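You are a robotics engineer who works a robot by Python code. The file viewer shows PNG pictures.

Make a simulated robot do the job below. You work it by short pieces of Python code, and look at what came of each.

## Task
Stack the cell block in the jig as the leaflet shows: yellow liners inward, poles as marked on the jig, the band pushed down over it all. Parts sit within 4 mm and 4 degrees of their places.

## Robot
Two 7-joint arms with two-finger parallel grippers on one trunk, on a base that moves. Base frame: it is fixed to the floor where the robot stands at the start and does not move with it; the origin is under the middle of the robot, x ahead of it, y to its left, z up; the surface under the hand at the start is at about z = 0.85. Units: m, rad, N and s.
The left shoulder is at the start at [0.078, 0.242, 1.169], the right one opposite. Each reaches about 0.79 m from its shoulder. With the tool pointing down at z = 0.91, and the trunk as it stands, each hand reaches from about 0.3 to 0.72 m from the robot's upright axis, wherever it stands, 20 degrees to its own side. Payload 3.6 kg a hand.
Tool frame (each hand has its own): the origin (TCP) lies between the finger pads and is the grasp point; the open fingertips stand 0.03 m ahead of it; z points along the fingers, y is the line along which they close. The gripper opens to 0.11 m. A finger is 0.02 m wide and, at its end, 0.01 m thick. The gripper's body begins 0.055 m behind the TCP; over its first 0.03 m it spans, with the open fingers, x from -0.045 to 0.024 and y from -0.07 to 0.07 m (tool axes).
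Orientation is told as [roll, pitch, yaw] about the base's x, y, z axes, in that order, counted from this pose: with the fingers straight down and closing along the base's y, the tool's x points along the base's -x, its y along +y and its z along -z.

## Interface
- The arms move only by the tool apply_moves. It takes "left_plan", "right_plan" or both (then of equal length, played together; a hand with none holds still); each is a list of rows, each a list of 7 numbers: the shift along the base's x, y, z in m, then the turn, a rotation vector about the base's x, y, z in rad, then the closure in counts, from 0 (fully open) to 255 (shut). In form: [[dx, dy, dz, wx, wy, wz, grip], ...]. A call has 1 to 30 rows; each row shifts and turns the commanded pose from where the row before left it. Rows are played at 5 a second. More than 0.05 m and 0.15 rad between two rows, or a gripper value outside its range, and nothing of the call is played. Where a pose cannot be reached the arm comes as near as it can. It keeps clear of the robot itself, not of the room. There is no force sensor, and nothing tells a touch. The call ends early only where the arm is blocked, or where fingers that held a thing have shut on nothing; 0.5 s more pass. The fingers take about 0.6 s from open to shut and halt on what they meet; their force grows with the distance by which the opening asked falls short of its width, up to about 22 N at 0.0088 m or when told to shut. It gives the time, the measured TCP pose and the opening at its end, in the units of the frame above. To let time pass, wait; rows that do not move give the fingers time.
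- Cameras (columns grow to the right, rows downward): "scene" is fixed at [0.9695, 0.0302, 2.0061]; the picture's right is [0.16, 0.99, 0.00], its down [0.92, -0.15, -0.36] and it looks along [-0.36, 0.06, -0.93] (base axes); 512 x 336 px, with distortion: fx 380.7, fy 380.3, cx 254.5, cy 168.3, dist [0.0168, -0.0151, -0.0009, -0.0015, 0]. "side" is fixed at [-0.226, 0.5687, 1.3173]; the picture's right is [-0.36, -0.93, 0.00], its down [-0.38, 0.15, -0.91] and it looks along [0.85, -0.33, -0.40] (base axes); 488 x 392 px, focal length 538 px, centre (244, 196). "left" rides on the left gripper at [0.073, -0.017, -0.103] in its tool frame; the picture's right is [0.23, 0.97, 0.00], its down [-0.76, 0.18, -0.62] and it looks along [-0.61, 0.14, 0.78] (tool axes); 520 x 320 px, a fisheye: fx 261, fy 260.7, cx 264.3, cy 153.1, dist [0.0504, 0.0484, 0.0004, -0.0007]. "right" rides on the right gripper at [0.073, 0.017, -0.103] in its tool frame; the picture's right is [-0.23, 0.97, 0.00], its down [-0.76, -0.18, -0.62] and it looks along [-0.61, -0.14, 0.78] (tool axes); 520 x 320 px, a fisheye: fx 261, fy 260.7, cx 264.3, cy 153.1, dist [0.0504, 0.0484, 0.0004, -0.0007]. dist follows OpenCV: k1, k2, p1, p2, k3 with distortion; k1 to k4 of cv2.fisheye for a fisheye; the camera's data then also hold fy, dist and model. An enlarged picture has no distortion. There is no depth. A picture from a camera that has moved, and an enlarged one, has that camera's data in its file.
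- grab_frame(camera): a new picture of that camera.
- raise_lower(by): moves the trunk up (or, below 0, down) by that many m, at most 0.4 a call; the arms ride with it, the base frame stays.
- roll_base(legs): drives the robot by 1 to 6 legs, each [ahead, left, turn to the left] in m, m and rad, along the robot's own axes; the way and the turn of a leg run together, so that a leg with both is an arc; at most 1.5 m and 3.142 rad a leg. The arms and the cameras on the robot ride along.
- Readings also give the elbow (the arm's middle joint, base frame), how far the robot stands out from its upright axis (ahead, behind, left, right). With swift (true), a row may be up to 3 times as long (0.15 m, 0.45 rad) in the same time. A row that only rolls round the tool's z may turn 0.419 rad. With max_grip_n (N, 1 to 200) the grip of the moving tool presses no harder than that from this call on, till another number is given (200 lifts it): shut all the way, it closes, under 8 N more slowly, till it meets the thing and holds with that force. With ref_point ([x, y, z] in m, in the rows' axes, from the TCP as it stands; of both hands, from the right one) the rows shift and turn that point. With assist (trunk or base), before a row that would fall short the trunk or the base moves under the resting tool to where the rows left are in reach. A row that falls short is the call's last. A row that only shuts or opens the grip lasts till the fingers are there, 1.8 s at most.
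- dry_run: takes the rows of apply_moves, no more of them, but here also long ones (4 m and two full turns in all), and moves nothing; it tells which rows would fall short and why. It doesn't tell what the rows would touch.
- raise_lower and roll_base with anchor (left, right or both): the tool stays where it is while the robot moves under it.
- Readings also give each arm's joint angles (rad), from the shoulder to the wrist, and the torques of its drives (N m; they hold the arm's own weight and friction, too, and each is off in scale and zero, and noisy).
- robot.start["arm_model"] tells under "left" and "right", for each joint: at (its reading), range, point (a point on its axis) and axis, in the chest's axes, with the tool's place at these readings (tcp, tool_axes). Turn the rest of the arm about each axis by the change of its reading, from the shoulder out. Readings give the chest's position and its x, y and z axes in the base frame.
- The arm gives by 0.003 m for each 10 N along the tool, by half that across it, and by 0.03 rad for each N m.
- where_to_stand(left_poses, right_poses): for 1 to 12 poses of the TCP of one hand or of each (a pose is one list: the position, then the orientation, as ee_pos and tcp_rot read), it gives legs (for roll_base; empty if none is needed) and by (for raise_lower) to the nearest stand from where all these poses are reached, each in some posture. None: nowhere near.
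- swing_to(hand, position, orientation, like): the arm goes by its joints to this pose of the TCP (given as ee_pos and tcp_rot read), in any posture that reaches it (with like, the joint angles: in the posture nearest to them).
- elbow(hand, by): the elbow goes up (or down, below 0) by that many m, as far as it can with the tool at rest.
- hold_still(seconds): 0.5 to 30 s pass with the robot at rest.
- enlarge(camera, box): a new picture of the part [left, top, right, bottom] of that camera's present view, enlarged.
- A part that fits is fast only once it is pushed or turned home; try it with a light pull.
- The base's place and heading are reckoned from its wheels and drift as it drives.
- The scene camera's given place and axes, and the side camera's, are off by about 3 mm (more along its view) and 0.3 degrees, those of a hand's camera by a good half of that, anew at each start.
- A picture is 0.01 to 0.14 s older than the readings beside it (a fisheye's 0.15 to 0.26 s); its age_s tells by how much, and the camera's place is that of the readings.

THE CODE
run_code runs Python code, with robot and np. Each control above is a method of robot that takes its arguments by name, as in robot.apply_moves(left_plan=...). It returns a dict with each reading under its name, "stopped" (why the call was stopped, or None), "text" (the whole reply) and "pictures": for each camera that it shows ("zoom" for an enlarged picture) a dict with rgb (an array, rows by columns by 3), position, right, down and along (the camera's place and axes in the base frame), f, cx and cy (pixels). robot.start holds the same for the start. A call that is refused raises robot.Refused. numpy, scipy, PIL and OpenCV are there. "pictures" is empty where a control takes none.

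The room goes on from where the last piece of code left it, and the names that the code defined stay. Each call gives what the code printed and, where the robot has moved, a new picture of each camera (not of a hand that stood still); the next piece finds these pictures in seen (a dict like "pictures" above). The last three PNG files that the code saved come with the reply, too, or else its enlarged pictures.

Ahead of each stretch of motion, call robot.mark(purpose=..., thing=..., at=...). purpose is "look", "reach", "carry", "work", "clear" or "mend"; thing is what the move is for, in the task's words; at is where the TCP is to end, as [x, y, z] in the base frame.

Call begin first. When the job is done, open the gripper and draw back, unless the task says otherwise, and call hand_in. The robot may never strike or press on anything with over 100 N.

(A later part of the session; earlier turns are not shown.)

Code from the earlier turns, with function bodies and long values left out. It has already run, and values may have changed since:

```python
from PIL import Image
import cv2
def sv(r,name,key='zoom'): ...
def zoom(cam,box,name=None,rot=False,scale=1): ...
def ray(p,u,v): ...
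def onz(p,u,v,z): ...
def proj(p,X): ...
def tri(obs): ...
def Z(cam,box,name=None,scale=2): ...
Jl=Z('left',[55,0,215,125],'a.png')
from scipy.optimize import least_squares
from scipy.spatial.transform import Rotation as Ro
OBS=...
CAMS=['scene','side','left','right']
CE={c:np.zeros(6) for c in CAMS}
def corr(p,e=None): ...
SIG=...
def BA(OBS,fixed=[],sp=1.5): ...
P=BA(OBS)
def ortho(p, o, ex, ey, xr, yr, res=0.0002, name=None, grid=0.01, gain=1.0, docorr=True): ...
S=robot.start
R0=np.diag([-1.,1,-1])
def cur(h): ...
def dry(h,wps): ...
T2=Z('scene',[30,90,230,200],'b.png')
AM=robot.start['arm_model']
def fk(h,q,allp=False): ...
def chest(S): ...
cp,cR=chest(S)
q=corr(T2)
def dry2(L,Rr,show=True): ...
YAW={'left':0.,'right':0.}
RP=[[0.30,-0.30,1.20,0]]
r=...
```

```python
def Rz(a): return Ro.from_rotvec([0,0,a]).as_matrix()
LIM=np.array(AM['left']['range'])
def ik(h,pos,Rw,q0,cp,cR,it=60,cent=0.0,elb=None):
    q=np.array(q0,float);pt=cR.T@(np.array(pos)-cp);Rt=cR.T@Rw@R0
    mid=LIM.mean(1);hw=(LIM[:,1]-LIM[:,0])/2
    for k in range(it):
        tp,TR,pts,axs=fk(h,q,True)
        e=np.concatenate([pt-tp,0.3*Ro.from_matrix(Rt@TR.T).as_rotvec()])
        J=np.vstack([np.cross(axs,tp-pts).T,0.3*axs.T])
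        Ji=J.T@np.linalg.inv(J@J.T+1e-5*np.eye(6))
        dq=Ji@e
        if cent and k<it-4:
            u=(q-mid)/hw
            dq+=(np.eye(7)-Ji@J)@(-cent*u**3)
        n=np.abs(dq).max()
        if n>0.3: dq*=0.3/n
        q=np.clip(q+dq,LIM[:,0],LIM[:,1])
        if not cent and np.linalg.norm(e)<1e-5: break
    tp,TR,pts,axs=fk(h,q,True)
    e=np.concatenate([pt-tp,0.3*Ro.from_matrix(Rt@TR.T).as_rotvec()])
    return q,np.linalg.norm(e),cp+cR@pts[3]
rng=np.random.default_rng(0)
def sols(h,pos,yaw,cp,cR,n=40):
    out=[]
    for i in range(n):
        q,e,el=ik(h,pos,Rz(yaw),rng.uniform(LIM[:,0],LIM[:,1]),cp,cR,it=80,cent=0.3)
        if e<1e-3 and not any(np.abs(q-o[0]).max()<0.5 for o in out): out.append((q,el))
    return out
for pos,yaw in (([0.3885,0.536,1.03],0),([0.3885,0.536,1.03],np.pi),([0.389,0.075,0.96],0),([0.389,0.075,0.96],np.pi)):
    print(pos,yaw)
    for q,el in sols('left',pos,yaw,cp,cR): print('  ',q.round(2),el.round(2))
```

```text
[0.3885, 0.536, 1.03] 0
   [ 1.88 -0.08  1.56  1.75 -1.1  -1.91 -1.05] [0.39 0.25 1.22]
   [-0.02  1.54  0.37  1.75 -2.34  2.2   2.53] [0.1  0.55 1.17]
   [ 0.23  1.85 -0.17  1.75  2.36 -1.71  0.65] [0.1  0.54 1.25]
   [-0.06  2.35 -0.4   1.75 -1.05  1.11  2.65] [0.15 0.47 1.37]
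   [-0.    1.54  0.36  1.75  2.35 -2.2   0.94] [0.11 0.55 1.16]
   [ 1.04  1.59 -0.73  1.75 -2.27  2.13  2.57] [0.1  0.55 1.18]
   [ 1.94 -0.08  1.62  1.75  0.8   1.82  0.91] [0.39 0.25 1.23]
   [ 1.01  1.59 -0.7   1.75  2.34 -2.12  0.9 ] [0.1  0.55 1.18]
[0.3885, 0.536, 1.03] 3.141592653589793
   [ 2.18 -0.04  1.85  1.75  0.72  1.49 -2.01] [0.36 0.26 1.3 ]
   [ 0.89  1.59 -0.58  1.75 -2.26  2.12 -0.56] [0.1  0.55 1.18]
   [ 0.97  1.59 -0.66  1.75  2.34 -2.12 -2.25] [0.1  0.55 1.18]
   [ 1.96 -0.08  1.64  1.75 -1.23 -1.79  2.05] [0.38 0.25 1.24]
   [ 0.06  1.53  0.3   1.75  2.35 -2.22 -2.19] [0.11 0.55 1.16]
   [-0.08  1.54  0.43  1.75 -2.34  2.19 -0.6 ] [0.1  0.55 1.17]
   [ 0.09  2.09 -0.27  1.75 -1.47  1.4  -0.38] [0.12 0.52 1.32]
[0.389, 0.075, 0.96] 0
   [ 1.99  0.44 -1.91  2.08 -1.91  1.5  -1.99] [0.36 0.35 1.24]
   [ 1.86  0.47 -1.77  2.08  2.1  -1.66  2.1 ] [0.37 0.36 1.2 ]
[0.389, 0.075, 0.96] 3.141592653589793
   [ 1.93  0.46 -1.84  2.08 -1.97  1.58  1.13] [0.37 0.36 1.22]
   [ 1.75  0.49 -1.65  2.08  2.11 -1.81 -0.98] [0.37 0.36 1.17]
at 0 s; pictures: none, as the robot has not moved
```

```python
def upd(r,show=True):
    global S
    S=r
    if show:
        print('t',r['time'],'stopped',r['stopped'],'L',r['left_ee_pos'],r['left_tcp_rot'],'open',r['left_opening'],'q',r['left_joint angles'],'elb',r['left_elbow'])
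        print('   tq',r['left_joint torques'],'chest',r['chest position'],'base',r['robot x, y, heading'])
    return r
PL1=(P['p1N']+P['p1F'])/2; PL2=(P['p2N']+P['p2F'])/2
PL1[1]=0.44+0.0458+0.0003; PL2[1]=0.44+0.0979+0.0003
print(PL1,PL2)
robot.mark(purpose='reach',thing='first end plate with yellow liner',at=[float(PL1[0]),float(PL1[1]),0.955])
r=upd(robot.raise_lower(by=0.15));print(r['text'])
cp,cR=chest(S)
for pos,yaw in (([PL1[0],PL1[1],1.06],0),([PL2[0],PL2[1],1.07],0),([0.389,0.075,0.96],np.pi)):
    print(pos,yaw)
    for q,el in sols('left',pos,yaw,cp,cR): print('  ',q.round(2),el.round(2))
```

```text
[0.3885 0.4861 0.9532] [0.3884 0.5382 0.953 ]
t 2.4 stopped None L [0.3068, 0.3617, 1.3135] [-0.001, -0.005, 0.0] open 0.1101 q [0.201, 2.417, 0.017, 2.124, 2.855, -1.555, 0.838] elb [0.0338, 0.4477, 1.5566]
   tq [5.96, 8.74, 4.12, -4.74, 0.0, -0.12, 0.0] chest [0.0205, -0.0005, 1.3211] base [0.0039, -0.0032, 0.002]
time: 2.4
left_ee_pos: [0.3068, 0.3617, 1.3135]
left_tcp_rot: [-0.001, -0.005, 0.0]
left_opening: 0.1101
left_joint angles: [0.201, 2.417, 0.017, 2.124, 2.855, -1.555, 0.838]
left_joint torques: [5.96, 8.74, 4.12, -4.74, 0.0, -0.12, 0.0]
left_elbow: [0.0338, 0.4477, 1.5566]
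right_ee_pos: [0.3442, 0.0634, 1.3014]
right_tcp_rot: [-0.002, 0.005, 0.001]
right_opening: 0.11
right_joint angles: [2.206, 0.035, -1.649, 1.587, -1.566, 1.838, -2.211]
right_joint torques: [17.89, 4.96, 4.01, -4.7, 0.01, 0.02, -0.08]
right_elbow: [0.3019, -0.2225, 1.4918]
trunk travel left (down, up): [-0.435, 0.328]
robot x, y, heading: [0.0039, -0.0032, 0.002]
stands out: [0.403, 0.272, 0.524, 0.299]
chest position: [0.0205, -0.0005, 1.3211]
chest axes: [[0.9985, 0.0, -0.0547], [0.0, 1.0, -0.0003], [0.0547, 0.0003, 0.9985]]
[np.float64(0.3885281071155058), np.float64(0.48610000000000003), 1.06] 0
   [ 1.57 -0.21  1.73  1.74  1.14  1.69  1.09] [0.35 0.2  1.3 ]
   [-0.66  1.94  0.25  1.74  2.13 -1.22  0.62] [0.14 0.53 1.39]
   [ 0.89  1.4  -0.96  1.74 -2.25  1.78  2.9 ] [0.11 0.54 1.28]
   [ 1.52 -0.22  1.68  1.74 -0.9  -1.76 -0.99] [0.35 0.2  1.28]
   [ 0.92  1.41 -1.    1.74  1.99 -1.77  0.85] [0.11 0.54 1.28]
[np.float64(0.3883756278336342), np.float64(0.5382), 1.07] 0
   [ 0.86  1.43 -0.9   1.59  2.03 -1.79  0.69] [0.1  0.55 1.29]
   [-0.62  1.88  0.24  1.59  2.19 -1.31  0.47] [0.13 0.54 1.38]
   [ 1.    1.44 -1.06  1.59 -2.19  1.76  2.73] [0.1  0.55 1.29]
   [-0.68  2.45 -0.35  1.59 -0.55  0.74  2.51] [0.22 0.45 1.48]
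   [ 1.58 -0.05  1.72  1.59  1.09  1.71  1.07] [0.35 0.25 1.3 ]
   [ 1.48 -0.06  1.6   1.59 -0.83 -1.86 -0.94] [0.35 0.25 1.27]
[0.389, 0.075, 0.96] 3.141592653589793
   [ 0.25 -0.36 -0.23  1.79  0.93 -2.82 -1.73] [0.13 0.13 1.04]
   [ 1.49  0.38 -1.97  1.78 -2.19  1.38  1.08] [0.34 0.33 1.27]
   [ 1.15  0.44 -1.54  1.79  1.67 -1.8  -1.23] [0.3  0.35 1.19]
   [ 0.49  0.12 -0.69  1.78  2.35  2.75 -0.4 ] [0.19 0.26 1.05]
at 2 s; pictures: scene, right, left, side
```

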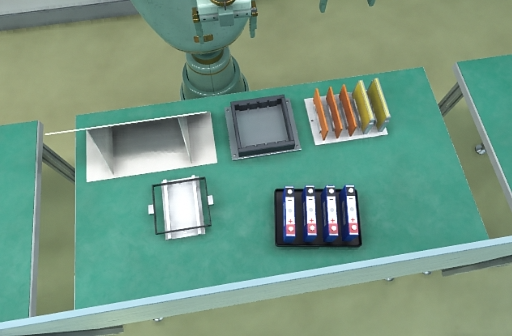

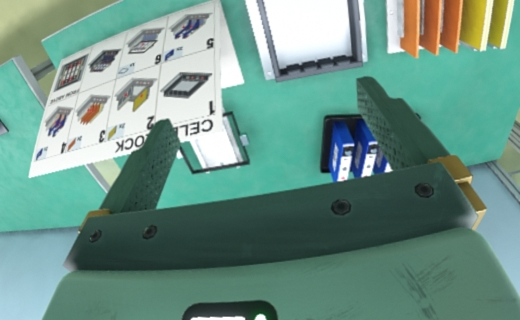

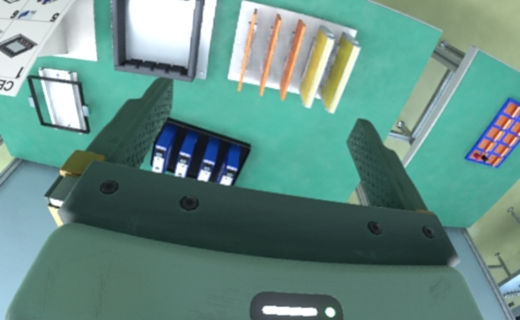

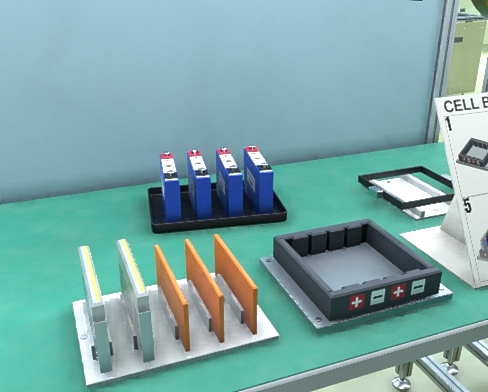

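```python
p=zoom('right',[20,0,240,185],'a.png',True,2)
L1a=Z('left',[105,0,225,95],'b.png');L1b=Z('left',[140,110,260,195],'c.png');L1c=Z('left',[220,0,370,120]);L1d=Z('left',[20,60,105,140])
R1a=Z('right',[240,0,380,95]);R1b=Z('right',[170,100,260,180]);R1c=Z('right',[310,105,395,185])
Bd2=Z('side',[350,155,460,235])
```

```text
at 2 s; pictures: a.png, b.png, c.png
```

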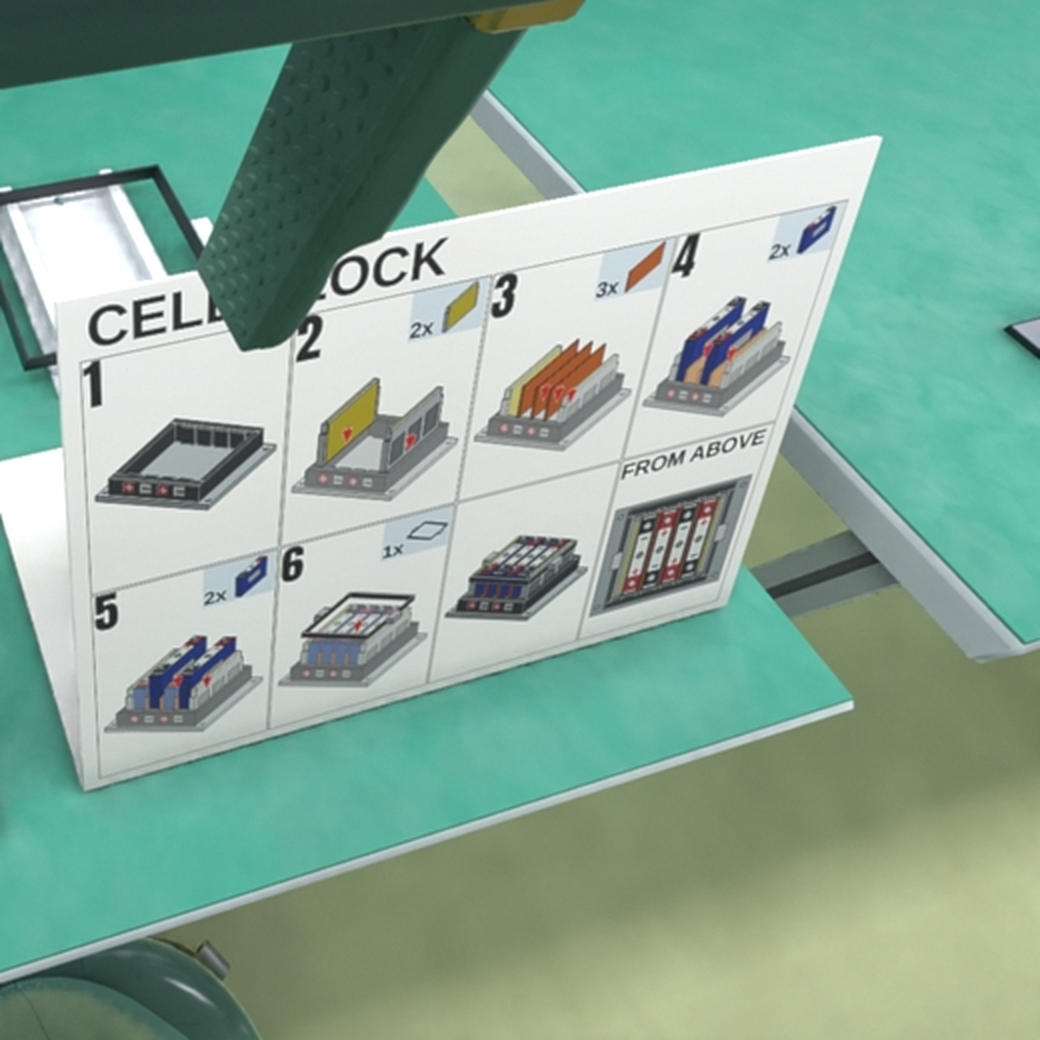

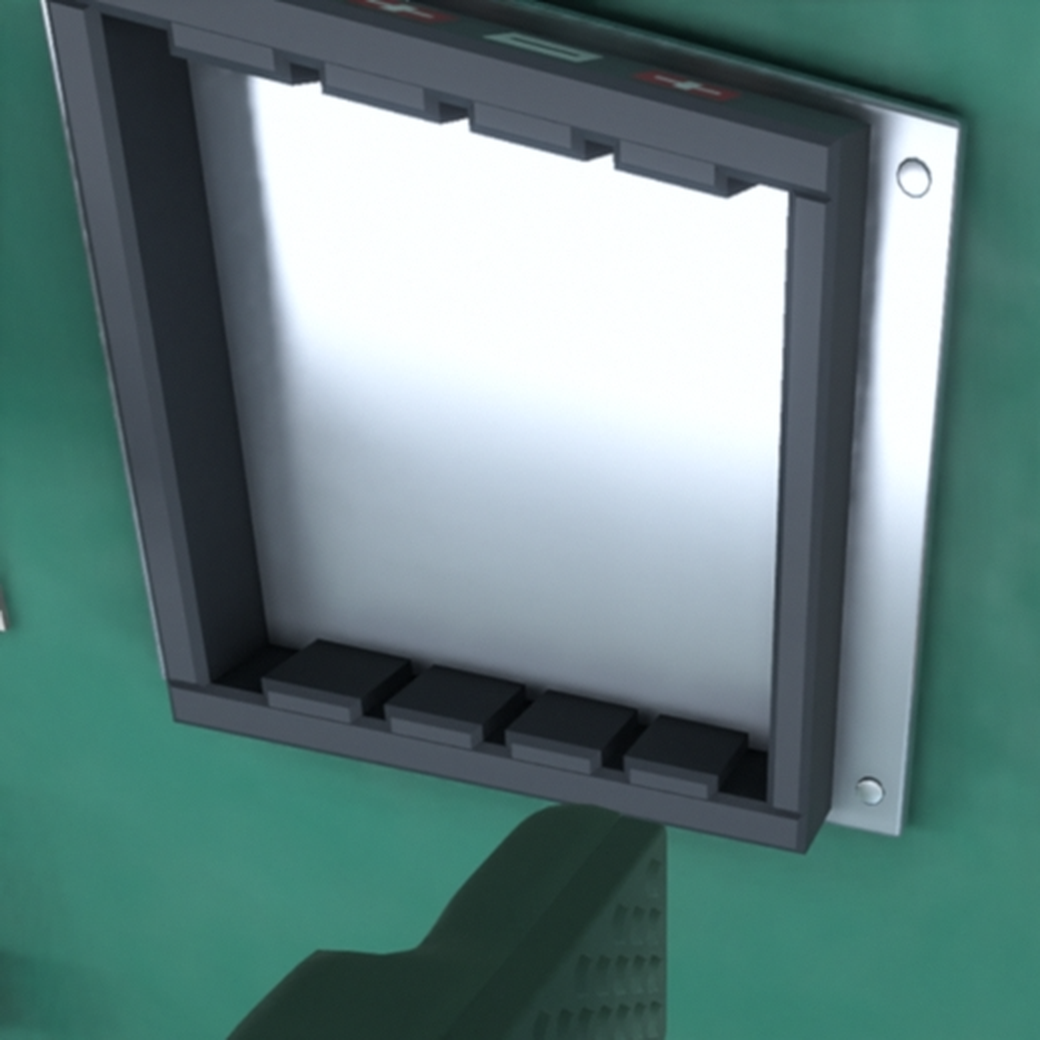

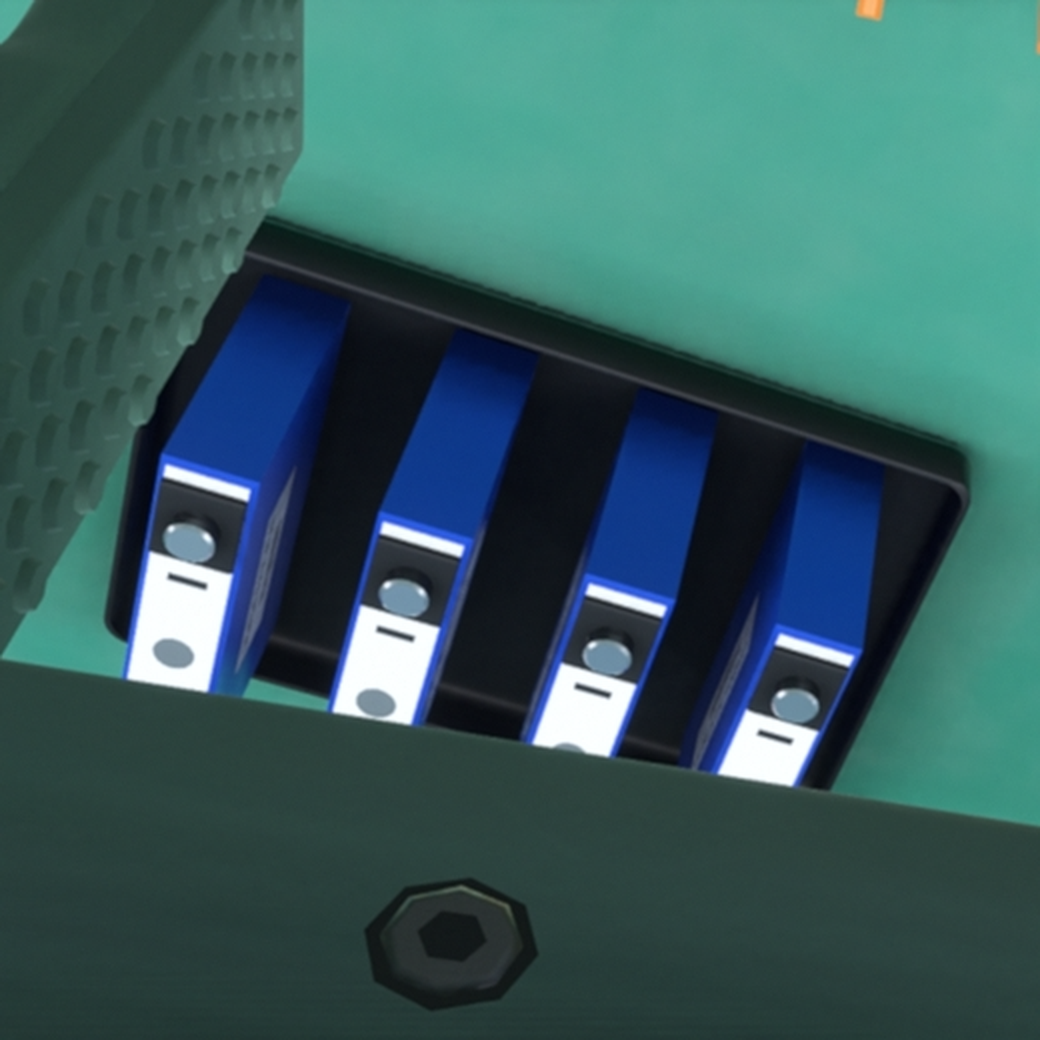

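```python
new={'scrNL':(L1a,913,177),'scrFL':(L1a,870,792),'bFL':(L1a,900,833),'jFR':(L1a,173,721),'jFL':(L1a,805,853),
'c1N':(L1b,189,542),'c2N':(L1b,404,598),'c3N':(L1b,607,657),'c4N':(L1b,795,706),'c1C':(L1b,173,653),'c2C':(L1b,376,703)}
for n,(p,u,v) in new.items():
    print(n,proj(corr(p),P[n])[0]-[u,v]);OBS[n].append((p,u,v))
OBS.pop('jNL')
P=BA(OBS);print(CE)
robot.mark(purpose='reach',thing='first end plate with yellow liner',at=[float(PL1[0]),float(PL1[1]),0.955])
r=upd(robot.swing_to(hand='left',position=[float(PL1[0]),float(PL1[1]),1.10],orientation=[0,0,0.003],like=[0.95,1.35,-1.0,1.8,2.0,-1.85,0.85]))
```

```text
scrNL [-1.1207  1.4403]
scrFL [-0.5051  0.6999]
bFL [-0.6733  2.69  ]
jFR [1.4938 2.9122]
jFL [-0.5311  1.8338]
c1N [2.743  2.2253]
c2N [1.5469 0.8775]
c3N [1.9548 0.9467]
c4N [ 2.1838 -0.0767]
c1C [4.1609 0.8589]
c2C [3.0538 0.1907]
{'scene': array([-0.0002, -0.0022, -0.0041, -0.0017,  0.0005,  0.0005]), 'side': array([ 0.0019,  0.0015,  0.0006,  0.0013, -0.0006,  0.0021]), 'left': array([-0.0006,  0.0006, -0.0014, -0.001 ,  0.0005,  0.0021]), 'right': array([ 0.0011, -0.0005,  0.002 ,  0.0007,  0.0009, -0.0002])}
t 4.6 stopped None L [0.3886, 0.4865, 1.0986] [-0.001, -0.001, 0.005] open 0.1101 q [0.974, 1.424, -0.942, 1.765, 2.096, -1.908, 0.93] elb [0.1053, 0.5464, 1.2935]
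   tq [8.59, 8.88, 6.98, 0.39, -0.11, 0.0, -0.05] chest [0.0204, 0.0007, 1.3213] base [0.0039, -0.0032, 0.002]
at 5 s; pictures: scene, left, side
```

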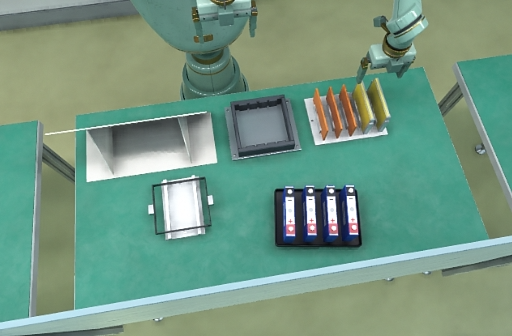

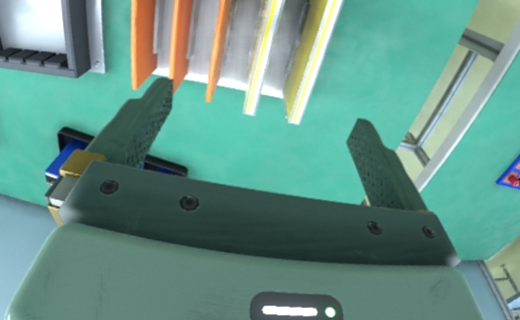

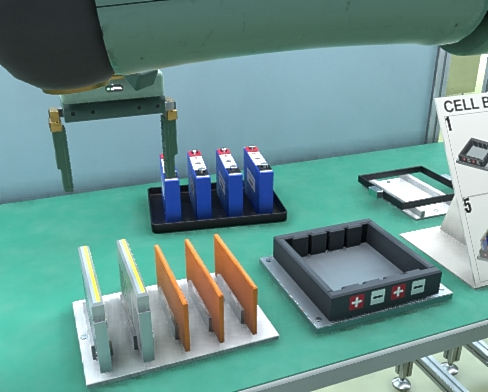

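```python
def tool(h='left',S_=None):
    S_=S_ or S
    return np.array(S_[h+'_ee_pos']),Ro.from_euler('xyz',S_[h+'_tcp_rot']).as_matrix()@R0
def T2W(x,h='left',S_=None):
    p,R=tool(h,S_);return p+np.atleast_2d(x)@R.T
def over(p,pts=(),lines=(),name=None,gain=1.0):
    im=np.clip(p['rgb']*float(gain),0,255).astype(np.uint8).copy();q=corr(p)
    for X in pts:
        u,v=proj(q,X)[0]
        if abs(u)<5000 and abs(v)<5000: cv2.drawMarker(im,(int(round(u)),int(round(v))),(255,0,255),cv2.MARKER_CROSS,11,1)
    for L in lines:
        uv=proj(q,L);cv2.polylines(im,[np.round(uv*16).astype(np.int32)],False,(255,0,255),1,cv2.LINE_AA,4)
    if name: Image.fromarray(im).save(name)
    return im
def fingerlines(S_=None):
    S_=S_ or S;w=S_['left_opening']/2
    return [T2W([[-.01,s*w,-0.02],[-.01,s*w,.03],[.01,s*w,.03],[.01,s*w,-0.02]],S_=S_) for s in (1,-1)]
F1d=Z('side',[40,90,190,210]);F1s=Z('scene',[345,30,431,95]);F1l=Z('left',[125,0,405,200]);S1=S
over(F1d,P.values(),fingerlines(),'a.png',1.3);over(F1s,P.values(),fingerlines(),'b.png');over(F1l,P.values(),fingerlines(),'c.png',1.2)
print(F1l['position'],F1l['right'],F1l['down'],F1l['along'])
for n in ('p1N','p1F','p2N','p2F','scrNL','scrFR'):print(n,P[n])
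```

```text
[0.3148 0.4694 1.2025] [-0.2316  0.9728 -0.0024] [0.7598 0.1824 0.6239] [ 0.6074  0.1427 -0.7814]
p1N [0.3184 0.4846 0.9541]
p1F [0.459  0.4849 0.954 ]
p2N [0.3181 0.5365 0.954 ]
p2F [0.4591 0.5366 0.954 ]
scrNL [0.3039 0.2519 0.8623]
scrFR [0.4748 0.0438 0.8619]
at 5 s; pictures: a.png, b.png, c.png
```

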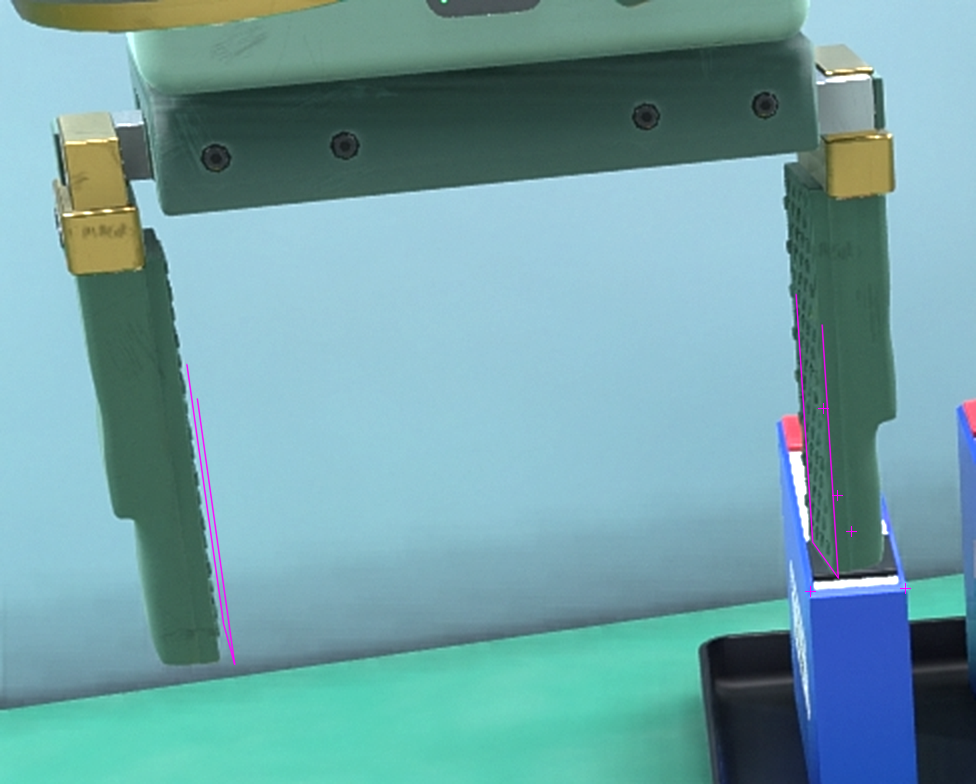

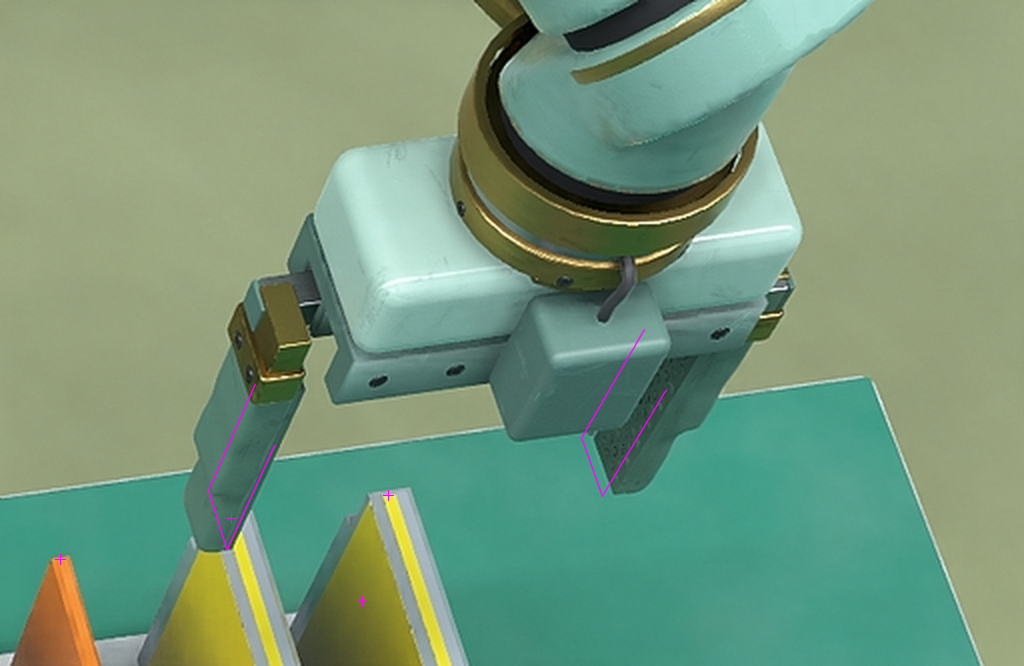

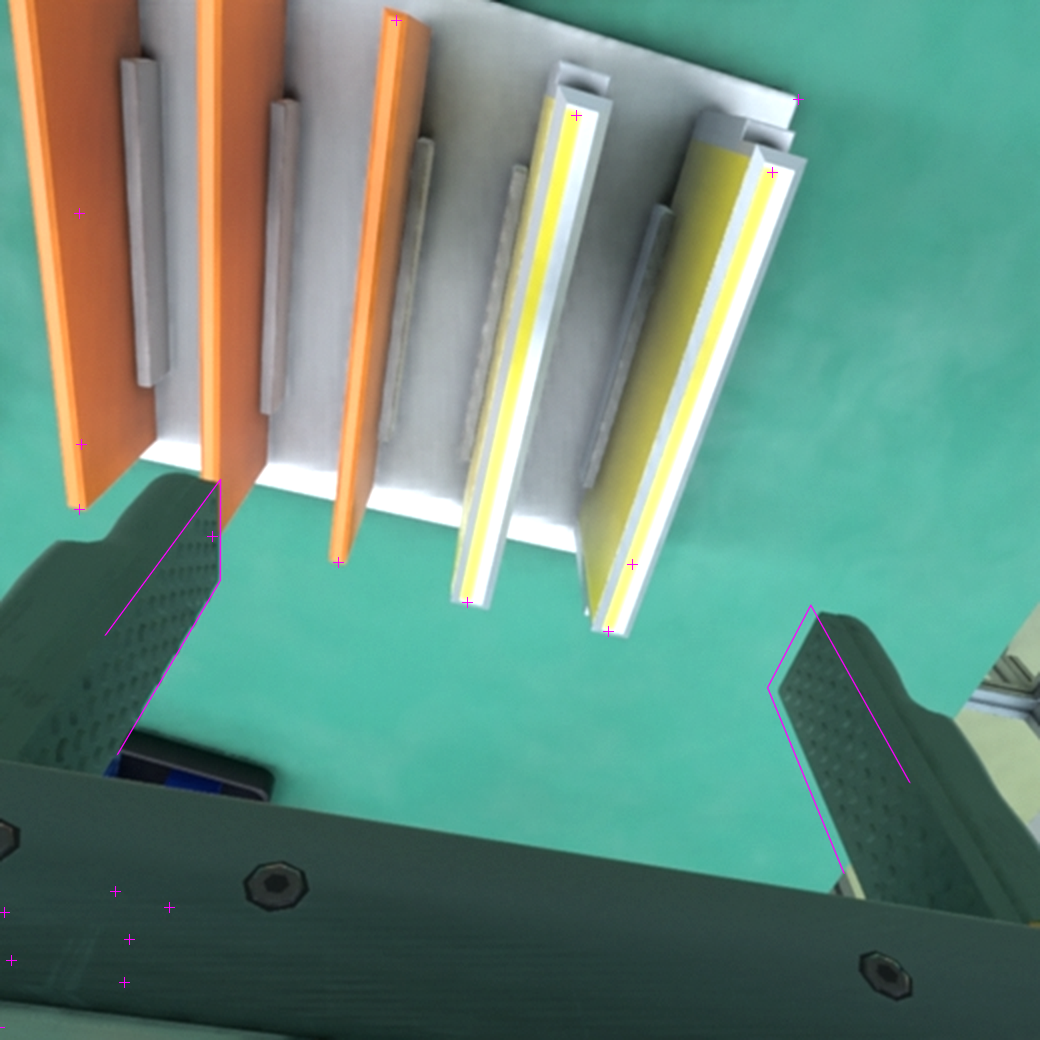

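```python
def camR(p):
    R=np.stack([p['right'],p['down'],p['along']],1);U,_,Vt=np.linalg.svd(R);return U@Vt
LOG=[(robot.start,Jl),({'left_ee_pos':[0.3068,0.3617,1.3135],'left_tcp_rot':[-0.001,-0.005,0.0]},L1a),(S1,F1l)]
def mounts():
    out=[]
    for s,p in LOG:
        t,R=tool('left',s);out.append((R.T@(np.array(p['position'])-t),R.T@camR(p)))
    return out
for t,R in mounts(): print(t,Ro.from_matrix(R).as_rotvec())
G1=Z('left',[90,160,210,230],'a.png');G2=Z('left',[340,190,460,260],'b.png')
print(seen['left']['position'],seen['left']['right'],G1['position'],G1['right'])
```

```text
[ 0.074  -0.0162 -0.1035] [-0.5678 -0.4502  1.2862]
[ 0.0744 -0.0177 -0.1024] [-0.5682 -0.4522  1.2888]
[ 0.0738 -0.0168 -0.104 ] [-0.5667 -0.4515  1.2875]
[0.3148 0.4694 1.2025] [-0.2316  0.9728 -0.0024] [0.3148 0.4694 1.2025] [-0.2316  0.9728 -0.0024]
at 5 s; pictures: a.png, b.png
```

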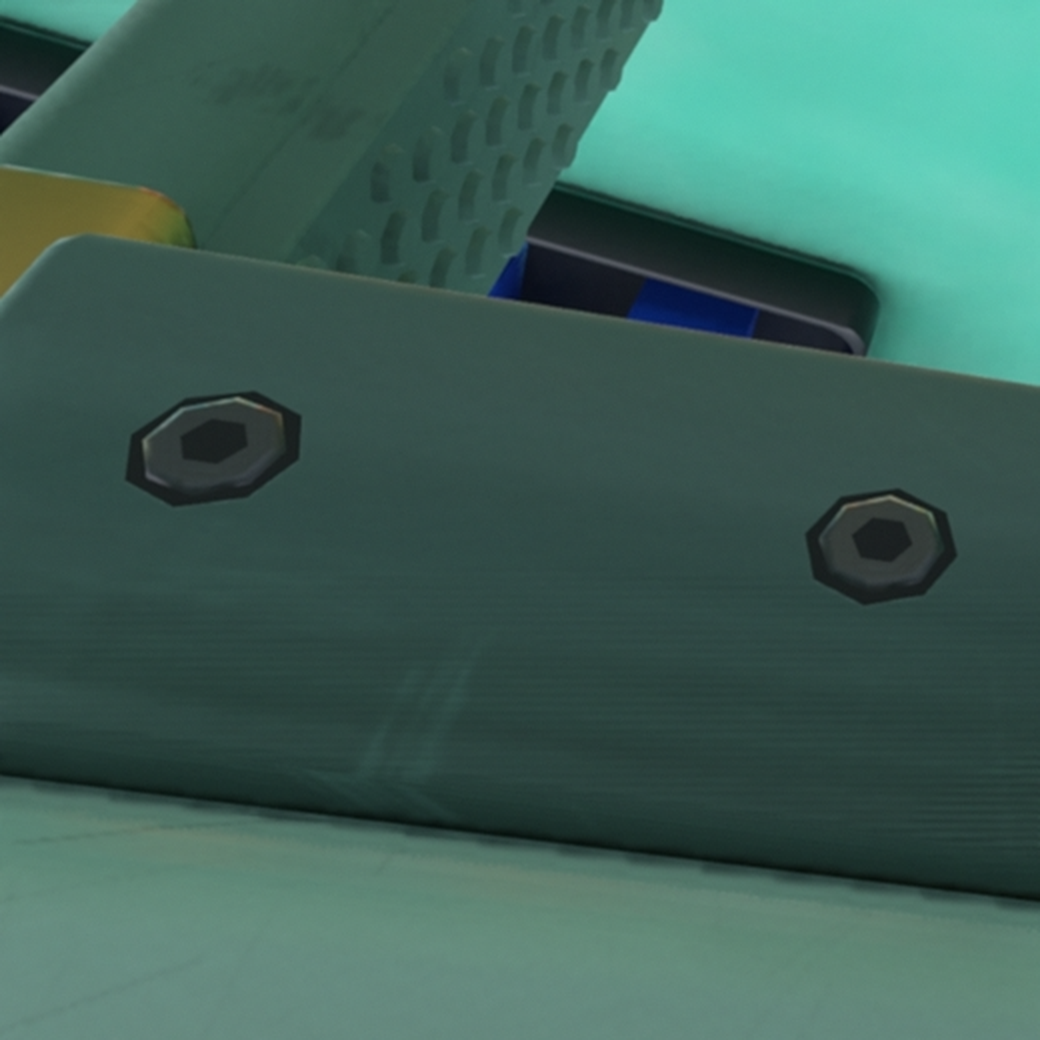

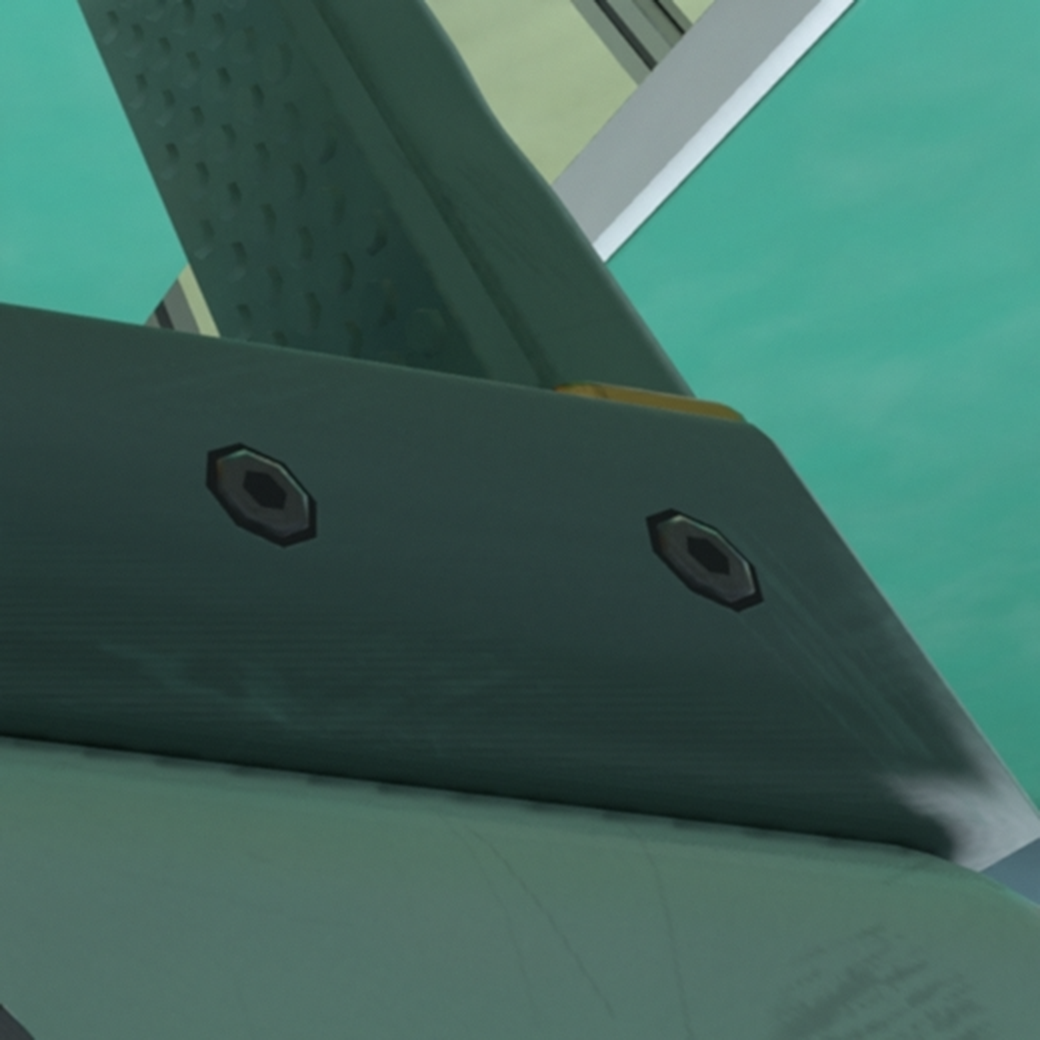

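```python
TM=np.array([0.0734,-0.0170,-0.1033])
def updmount():
    global RM
    RM=Ro.from_matrix([R for t,R in mounts()]).mean().as_matrix()
updmount();print(RM.T)
def toolc(p):
    R=camR(p)@RM.T;return np.array(p['position'])-R@TM,R
def key(p): return tuple(np.round(p['position'],4))
# gripper observations: (pic, handpic, u, v, func(g))
g0=np.array([0.0155,-0.064,0.027,0.05,0.009,0.001,0.03])  # x0,z0,a,b,c,padoff,ztip
def scr(sx,k): return lambda g:np.array([sx*g[0],np.sign(k)*g[1+abs(k)],g[1]])
def tip(sx,sy,op): return lambda g:np.array([sx*g[4],sy*(op/2+g[5]),g[6]])
GOBS=[(G1,F1l,214,441,scr(1,-2),6),(G1,F1l,882,540,scr(1,-1),6),(G2,F1l,264,489,scr(1,1),6),(G2,F1l,708,554,scr(1,2),6),
(F1d,F1l,216,158,scr(1,2),1.5),(F1d,F1l,345,146,scr(1,1),1.5),(F1d,F1l,646,117,scr(1,-1),1.5),(F1d,F1l,765,105,scr(1,-2),1.5),
(F1s,F1l,378,381,scr(-1,-2),1.5),(F1s,F1l,455,370,scr(-1,-1),1.5),(F1s,F1l,720,333,scr(-1,2),1.5),
(F1l,F1l,219,484,tip(1,-1,.11),3),(F1l,F1l,220,579,tip(-1,-1,.11),3),(F1l,F1l,819,613,tip(1,1,.11),3),(F1l,F1l,778,691,tip(-1,1,.11),3),
(F1d,F1l,219,661,tip(1,1,.11),3),(F1s,F1l,612,493,tip(-1,1,.11),3)]
for n,o in {'p1N':(F1l,574,107),'p2N':(F1l,771,164),'p1F':(F1l,467,602),'p2F':(F1l,609,632),'s3N':(F1l,396,13),'s3F':(F1l,338,562),'s1F':(F1l,76,507),'rNL':(F1l,798,95)}.items(): OBS[n].append(o)
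def BA2(OBS,GOBS,sp=1.5,ps=(0.0005,0.0012)):
    global g0,PO
    names=list(OBS)
    pics={id(p):p for n in names for p,_,_ in OBS[n]}
    for p,hp,*_ in GOBS: pics[id(p)]=p;pics[id(hp)]=hp
    poses=sorted({key(p) for p in pics.values() if p['cam'] in('left','right')})
    n0=24+7+6*len(poses)
    X0=np.concatenate([np.concatenate([CE[c] for c in CAMS]),g0,np.zeros(6*len(poses))]+[tri([(corr(p),u,v) for p,u,v in OBS[n]])[0] for n in names])
    ids=list(pics);ix={k:i for i,k in enumerate(ids)}
    Rb=np.array([camR(pics[k]) for k in ids]);tb=np.array([pics[k]['position'] for k in ids]);ci=np.array([CAMS.index(pics[k]['cam']) for k in ids])
    pi_=np.array([poses.index(key(pics[k])) if pics[k]['cam'] in('left','right') else len(poses) for k in ids])
    K=np.array([[pics[k]['f'],pics[k]['cx'],pics[k]['cy']] for k in ids])
    oi=np.array([ix[id(p)] for n in names for p,_,_ in OBS[n]]+[ix[id(o[0])] for o in GOBS]);on=np.array([i for i,n in enumerate(names) for _ in OBS[n]])
    uv=np.array([[u,v] for n in names for _,u,v in OBS[n]]+[[o[2],o[3]] for o in GOBS],float);sg=np.array([sp]*len(on)+[o[5] for o in GOBS])
    hi=np.array([ix[id(o[1])] for o in GOBS]);SG=np.concatenate([SIG[c] for c in CAMS])
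    def f(x):
        E=x[:24].reshape(4,6);g=x[24:31];D=np.vstack([x[31:n0].reshape(-1,6),np.zeros(6)])
        R1=Ro.from_rotvec(D[pi_,3:]).as_matrix()@Rb;t1=tb+D[pi_,:3]
        t2=t1+np.einsum('nij,nj->ni',R1,E[ci,:3]);R2=R1@Ro.from_rotvec(E[ci,3:]).as_matrix()
        Rt=R1[hi]@RM.T;Xg=t1[hi]+np.einsum('nij,nj->ni',Rt,np.array([o[4](g) for o in GOBS])-TM)
        X=np.vstack([x[n0:].reshape(-1,3)[on],Xg])
        c=np.einsum('nji,nj->ni',R2[oi],X-t2[oi])
        r=(c[:,:2]/c[:,2:]*K[oi,:1]+K[oi,1:]-uv)/sg[:,None]
        return np.concatenate([x[:24]/SG,(D[:-1]/np.array([ps[0]]*3+[ps[1]]*3)).ravel(),[(g[6]-0.03)/0.0005],r.ravel()])
    s=least_squares(f,X0,loss='soft_l1',f_scale=2,x_scale=0.001)
    for i,c in enumerate(CAMS): CE[c]=s.x[6*i:6*i+6]
    g0=s.x[24:31];PO={k:s.x[31+6*i:37+6*i] for i,k in enumerate(poses)}
    print('cost',s.cost,'g',g0);print('gres',s.fun[-2*len(GOBS):].round(1))
    for k,v in PO.items(): print(np.array(k),v)
    for c in CAMS: print(c,CE[c])
    return {n:s.x[n0+3*i:n0+3*i+3] for i,n in enumerate(names)}
P=BA2(OBS,GOBS)
for n in P: print(n,P[n])
```

```text
[[ 0.2268  0.9739  0.0006]
 [-0.7611  0.1776 -0.6238]
 [-0.6076  0.1411  0.7816]]
cost 39.2700821808119 g [ 0.0236 -0.0641  0.0251  0.0458  0.0093  0.0007  0.03  ]
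gres [-0.1  0.1  0.1 -0.   0.2  0.1  0.2  0.2 -0.1 -0.  -0.1 -0.2 -0.4 -0.1 -0.3  0.3 -0.6  0.2 -0.3  0.3 -1.   0.4  0.1 -0.1 -0.3  0.   0.2 -0.4  0.1
 -0.6  0.1 -0.5 -0.   0.2]
[0.2319 0.3441 1.4155] [ 0.0001 -0.     -0.0001 -0.0001  0.0001  0.0008]
[0.2335 0.3435 1.2671] [-0.0003 -0.0001  0.0004  0.0003  0.0002 -0.0004]
[0.2704 0.0806 1.2553] [-0.      0.     -0.0001 -0.      0.0003  0.0001]
[0.3148 0.4694 1.2025] [ 0.0002  0.0002 -0.0001 -0.0002 -0.0003 -0.0004]
scene [-0.0004 -0.0019 -0.0012 -0.0002 -0.0003  0.001 ]
side [ 0.0024  0.0004  0.0015 -0.0003  0.0006  0.0001]
left [-0.0012  0.0003 -0.0009  0.0015 -0.0008  0.001 ]
right [ 0.0003 -0.0008  0.0016  0.0012  0.     -0.0007]
scrNR [0.3032 0.0422 0.8624]
scrNL [0.3028 0.2505 0.863 ]
scrFR [0.4733 0.0429 0.8626]
scrFL [0.473  0.2511 0.8626]
jNR [0.2947 0.0547 0.8987]
jFR [0.4822 0.0554 0.8989]
jFL [0.4816 0.2388 0.8986]
bNR [0.29   0.0324 0.8604]
bNL [0.2888 0.2605 0.8604]
bFR [0.4867 0.0328 0.8608]
bFL [0.4862 0.2613 0.8603]
rNR [0.2984 0.3121 0.8556]
rNL [0.2972 0.5608 0.8567]
rFR [0.4769 0.3123 0.8556]
rFL [0.4764 0.5614 0.8557]
rscr [0.3875 0.3209 0.8582]
s1N [0.3098 0.3424 0.9312]
s1F [0.4661 0.3428 0.9307]
s2N [0.3097 0.3883 0.9312]
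s2F [0.4659 0.3889 0.9306]
s3N [0.3094 0.4345 0.9311]
s3F [0.4661 0.4349 0.9306]
p1N [0.3171 0.4827 0.9545]
p1F [0.458  0.4833 0.954 ]
p2N [0.3168 0.5346 0.9542]
p2F [0.4581 0.535  0.9541]
c1C [0.707  0.1738 0.9501]
c2C [0.7144 0.2334 0.95  ]
c3C [0.7242 0.2927 0.9499]
c4C [0.7311 0.3492 0.9498]
c1N [0.6536 0.1827 0.9589]
c2N [0.6609 0.2423 0.9589]
c3N [0.6708 0.3014 0.9589]
c4N [0.6777 0.3582 0.959 ]
c1F [0.7603 0.165  0.959 ]
c2F [0.7674 0.2244 0.9587]
c3F [0.7771 0.2835 0.9587]
c4F [0.7845 0.34   0.9585]
c4NL [0.6611 0.3742 0.9496]
c4NR [0.6569 0.3486 0.9484]
c1NL [0.6373 0.1997 0.9496]
c1NR [0.6328 0.1726 0.9484]
dNL [ 0.5412 -0.0595  0.8844]
dFL [ 0.696  -0.0591  0.8842]
dFR [ 0.697  -0.2252  0.8841]
dNLb [ 0.542  -0.0611  0.8689]
tLNo [ 0.6047 -0.0445  0.8838]
tLFo [ 0.6333 -0.0439  0.8842]
dscrF [ 0.6992 -0.1422  0.8563]
dscrN [ 0.5385 -0.1418  0.8573]
leaf [ 0.4866 -0.0174  0.8519]
at 5 s; pictures: none, as the robot has not moved
```

```python
JC=np.mean([P[k] for k in ['scrNR','scrNL','scrFR','scrFL']],0);JC[2]=0.8605;ja=0.0033
jx=np.array([np.cos(ja),np.sin(ja),0]);jy=np.array([-np.sin(ja),np.cos(ja),0])
PL1=np.array([0.3876,0.4845,0.9542]);PL2=np.array([0.3875,0.5363,0.9542])
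SP=[(P['s%dN'%k]+P['s%dF'%k])/2 for k in (1,2,3)]
def cnt(w): return float(np.clip(255*(1-w/0.11),0,255))
def st2R(s): return Ro.from_rotvec([s[3],s[4],0])*Ro.from_rotvec([0,0,s[5]])
def R2st(R,yaw0):
    z=R[:,2];ax=np.cross([0,0,1],z);n=np.linalg.norm(ax);tv=ax/max(n,1e-12)*np.arctan2(n,z[2])
    y=(Ro.from_rotvec(-tv)*Ro.from_matrix(R)).as_rotvec()[2]
    return [tv[0],tv[1],y+2*np.pi*np.round((yaw0-y)/(2*np.pi))]
CMD={'left':np.array([0.388528,0.4861,1.10,0,0,0.003,0.]),'right':np.array([0.3442,0.0634,1.3014,0,0,0,0.])}
def meas():
    p=robot.grab_frame(camera='left')['pictures']['left'];t,R=toolc(p)
    return np.array(list(t)+R2st(R@R0.T,CMD['left'][5])),p
def W(p,yaw=None,g=None,v=0.22,r=0.03,tilt=None): return dict(p=np.array(p,float),yaw=yaw,g=g,v=v,r=r,tilt=tilt)
def path(s0,wps,acc=0.5,wmax=0.72,n=None):
    Q=[np.array(s0,float)]
    for w in wps:
        s=Q[-1].copy();s[:3]=w['p']
        if w['yaw'] is not None:s[5]=w['yaw']
        if w['tilt'] is not None:s[3:5]=w['tilt']
        if w['g'] is not None:s[6]=w['g']
        Q.append(s)
    D=[Q[0]];V=[wps[0]['v']]
    for i in range(1,len(Q)):
        a,b=Q[i-1],Q[i];w=wps[i-1];L=np.linalg.norm((b-a)[:3])+1e-9
        last=i==len(Q)-1
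        if not last:
            c=Q[i+1];L2=np.linalg.norm((c-b)[:3])+1e-9
            r1=min(w['r'],L*(0.5 if i>1 else 0.95));r2=min(w['r'],L2*(0.5 if i<len(Q)-2 else 0.95))
            e=b+(a-b)*r1/L;f=b+(c-b)*r2/L2
        else: e=b
        s=D[-1]
        for t in np.linspace(0,1,60)[1:]: D.append(s+(e-s)*t);V.append(w['v'])
        if not last:
            for t in np.linspace(0,1,30)[1:]: D.append((1-t)**2*e+2*t*(1-t)*b+t*t*f);V.append(w['v']*(1-t)+wps[i]['v']*t)
    D=np.array(D);V=np.array(V);d=np.diff(D,axis=0)
    dl=np.linalg.norm(d[:,:3],axis=1);da=np.linalg.norm(d[:,3:6],axis=1)
    ds=np.sqrt(dl**2+(0.25*da)**2)+1e-9
    vm=ds/np.maximum(np.maximum(dl/V[1:],da/wmax),1e-9)
    v=np.concatenate([[0],np.minimum(vm[:-1],vm[1:]),[0]])
    for i in range(len(ds)): v[i+1]=min(v[i+1],np.sqrt(v[i]**2+2*acc*ds[i]))
    for i in range(len(ds))[::-1]: v[i]=min(v[i],np.sqrt(v[i+1]**2+2*acc*ds[i]))
    T=np.concatenate([[0],np.cumsum(2*ds/np.maximum(v[:-1]+v[1:],1e-6))])
    n=n or max(1,int(np.ceil(T[-1]/0.2)))
    ts=np.linspace(0,T[-1],n+1)
    return np.stack([np.interp(ts,T,D[:,k]) for k in range(7)],1)
def rows(X): return [[float(a) for a in list(X[i+1,:3]-X[i,:3])+list((st2R(X[i+1])*st2R(X[i]).inv()).as_rotvec())+[X[i+1,6]]] for i in range(len(X)-1)]
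def report():
    global M,MP
    M,MP=meas();LOG.append((S,MP));updmount()
    print('   meas',M,'err mm',((M[:3]-CMD['left'][:3])*1000).round(1),'mrad',((M[3:]-CMD['left'][3:6])*1000).round(1))
def go(wps,right=None,acc=0.5,**kw):
    X=path(CMD['left'],wps,acc);RL=rows(X)
    if right: XR=path(CMD['right'],right,n=len(RL));RR=rows(XR)
    for i in range(0,len(RL),30):
        a=dict(left_plan=RL[i:i+30])
        if right:a['right_plan']=RR[i:i+30]
        r=upd(robot.apply_moves(**a,**kw))
        if r['stopped']: print(r['text']);report();raise RuntimeError('stopped')
    CMD['left']=X[-1]
    if right: CMD['right']=XR[-1]
    print('   rows',len(RL));report();return r
def grip(g,**kw):
    r=upd(robot.apply_moves(left_plan=[[0,0,0,0,0,0,float(g)]],**kw));CMD['left'][6]=g;report();return r
def mark(purpose,thing,at): robot.mark(purpose=purpose,thing=thing,at=[float(a) for a in at])
def at(p,z): return np.array([p[0],p[1],z])
def slot(y): return JC+jy*y
r=dry2([list(at(PL1,.956))+[0],list(at(PL1,1.06))+[0],list(at(slot(.0725),1.06))+[0],list(at(slot(.0725),.96))+[0],list(at(slot(.0725),1.02))+[0],list(at(PL2,1.02))+[0],list(at(PL2,.956))+[0],list(at(PL2,1.085))+[0],list(at(slot(-.0725),1.085))+[-np.pi],list(at(slot(-.0725),.96))+[-np.pi],list(at(slot(-.0725),1.02))+[-np.pi],list(at(SP[2],1.02))+[-np.pi],list(at(SP[2],.935))+[-np.pi]],[[0.30,-0.24,1.30,0,0]])
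```

```text
every row is in reach
at 5 s; pictures: scene, side
```

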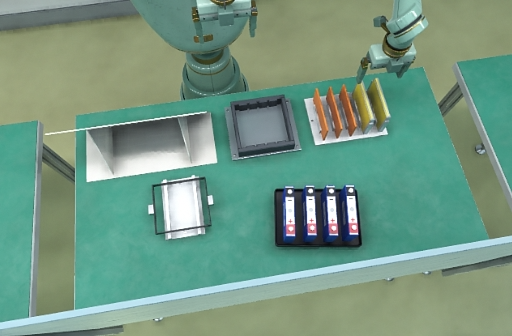

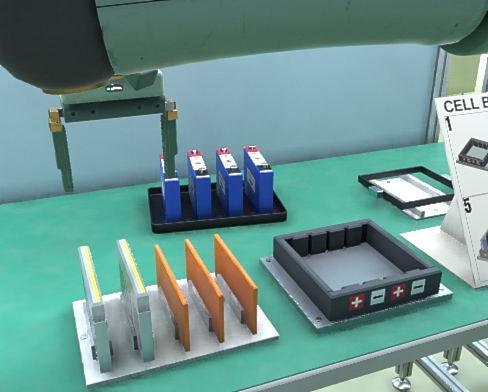

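```python
report()
mark('reach','first end plate with yellow liner',at(PL1,0.956))
CMD['left'][6]=cnt(0.036)
go([W(at(PL1,1.01),ja,v=0.11),W(at(PL1,0.956),v=0.07)],right=[W([0.30,-0.24,1.30])])
A=Z('side',[60,160,200,300]);B=Z('left',[180,40,340,200])
over(A,[P['p1N'],P['p1F']],fingerlines(),'a.png',1.2);over(B,[P['p1N'],P['p1F']],fingerlines(),'b.png',1.2)
```

```text
meas [ 0.3882  0.4866  1.0992 -0.0017 -0.0006  0.0049] err mm [-0.3  0.5 -0.8] mrad [-1.7 -0.6  1.9]
t 6.9 stopped None L [0.3885, 0.4848, 0.954] [-0.001, 0.0, 0.005] open 0.0354 q [0.723, 1.292, -1.028, 1.604, 1.758, -1.478, 0.719] elb [0.1195, 0.5355, 1.2429]
   tq [8.96, 10.53, 6.19, 1.19, -0.1, 0.0, 0.03] chest [0.0207, 0.0004, 1.3213] base [0.0039, -0.0032, 0.002]
   rows 9
   meas [ 0.3879  0.485   0.9544 -0.0017  0.0004  0.0059] err mm [ 0.3  0.5 -1.6] mrad [-1.7  0.4  2.6]
at 7 s; pictures: scene, right, left, side, a.png, b.png
```

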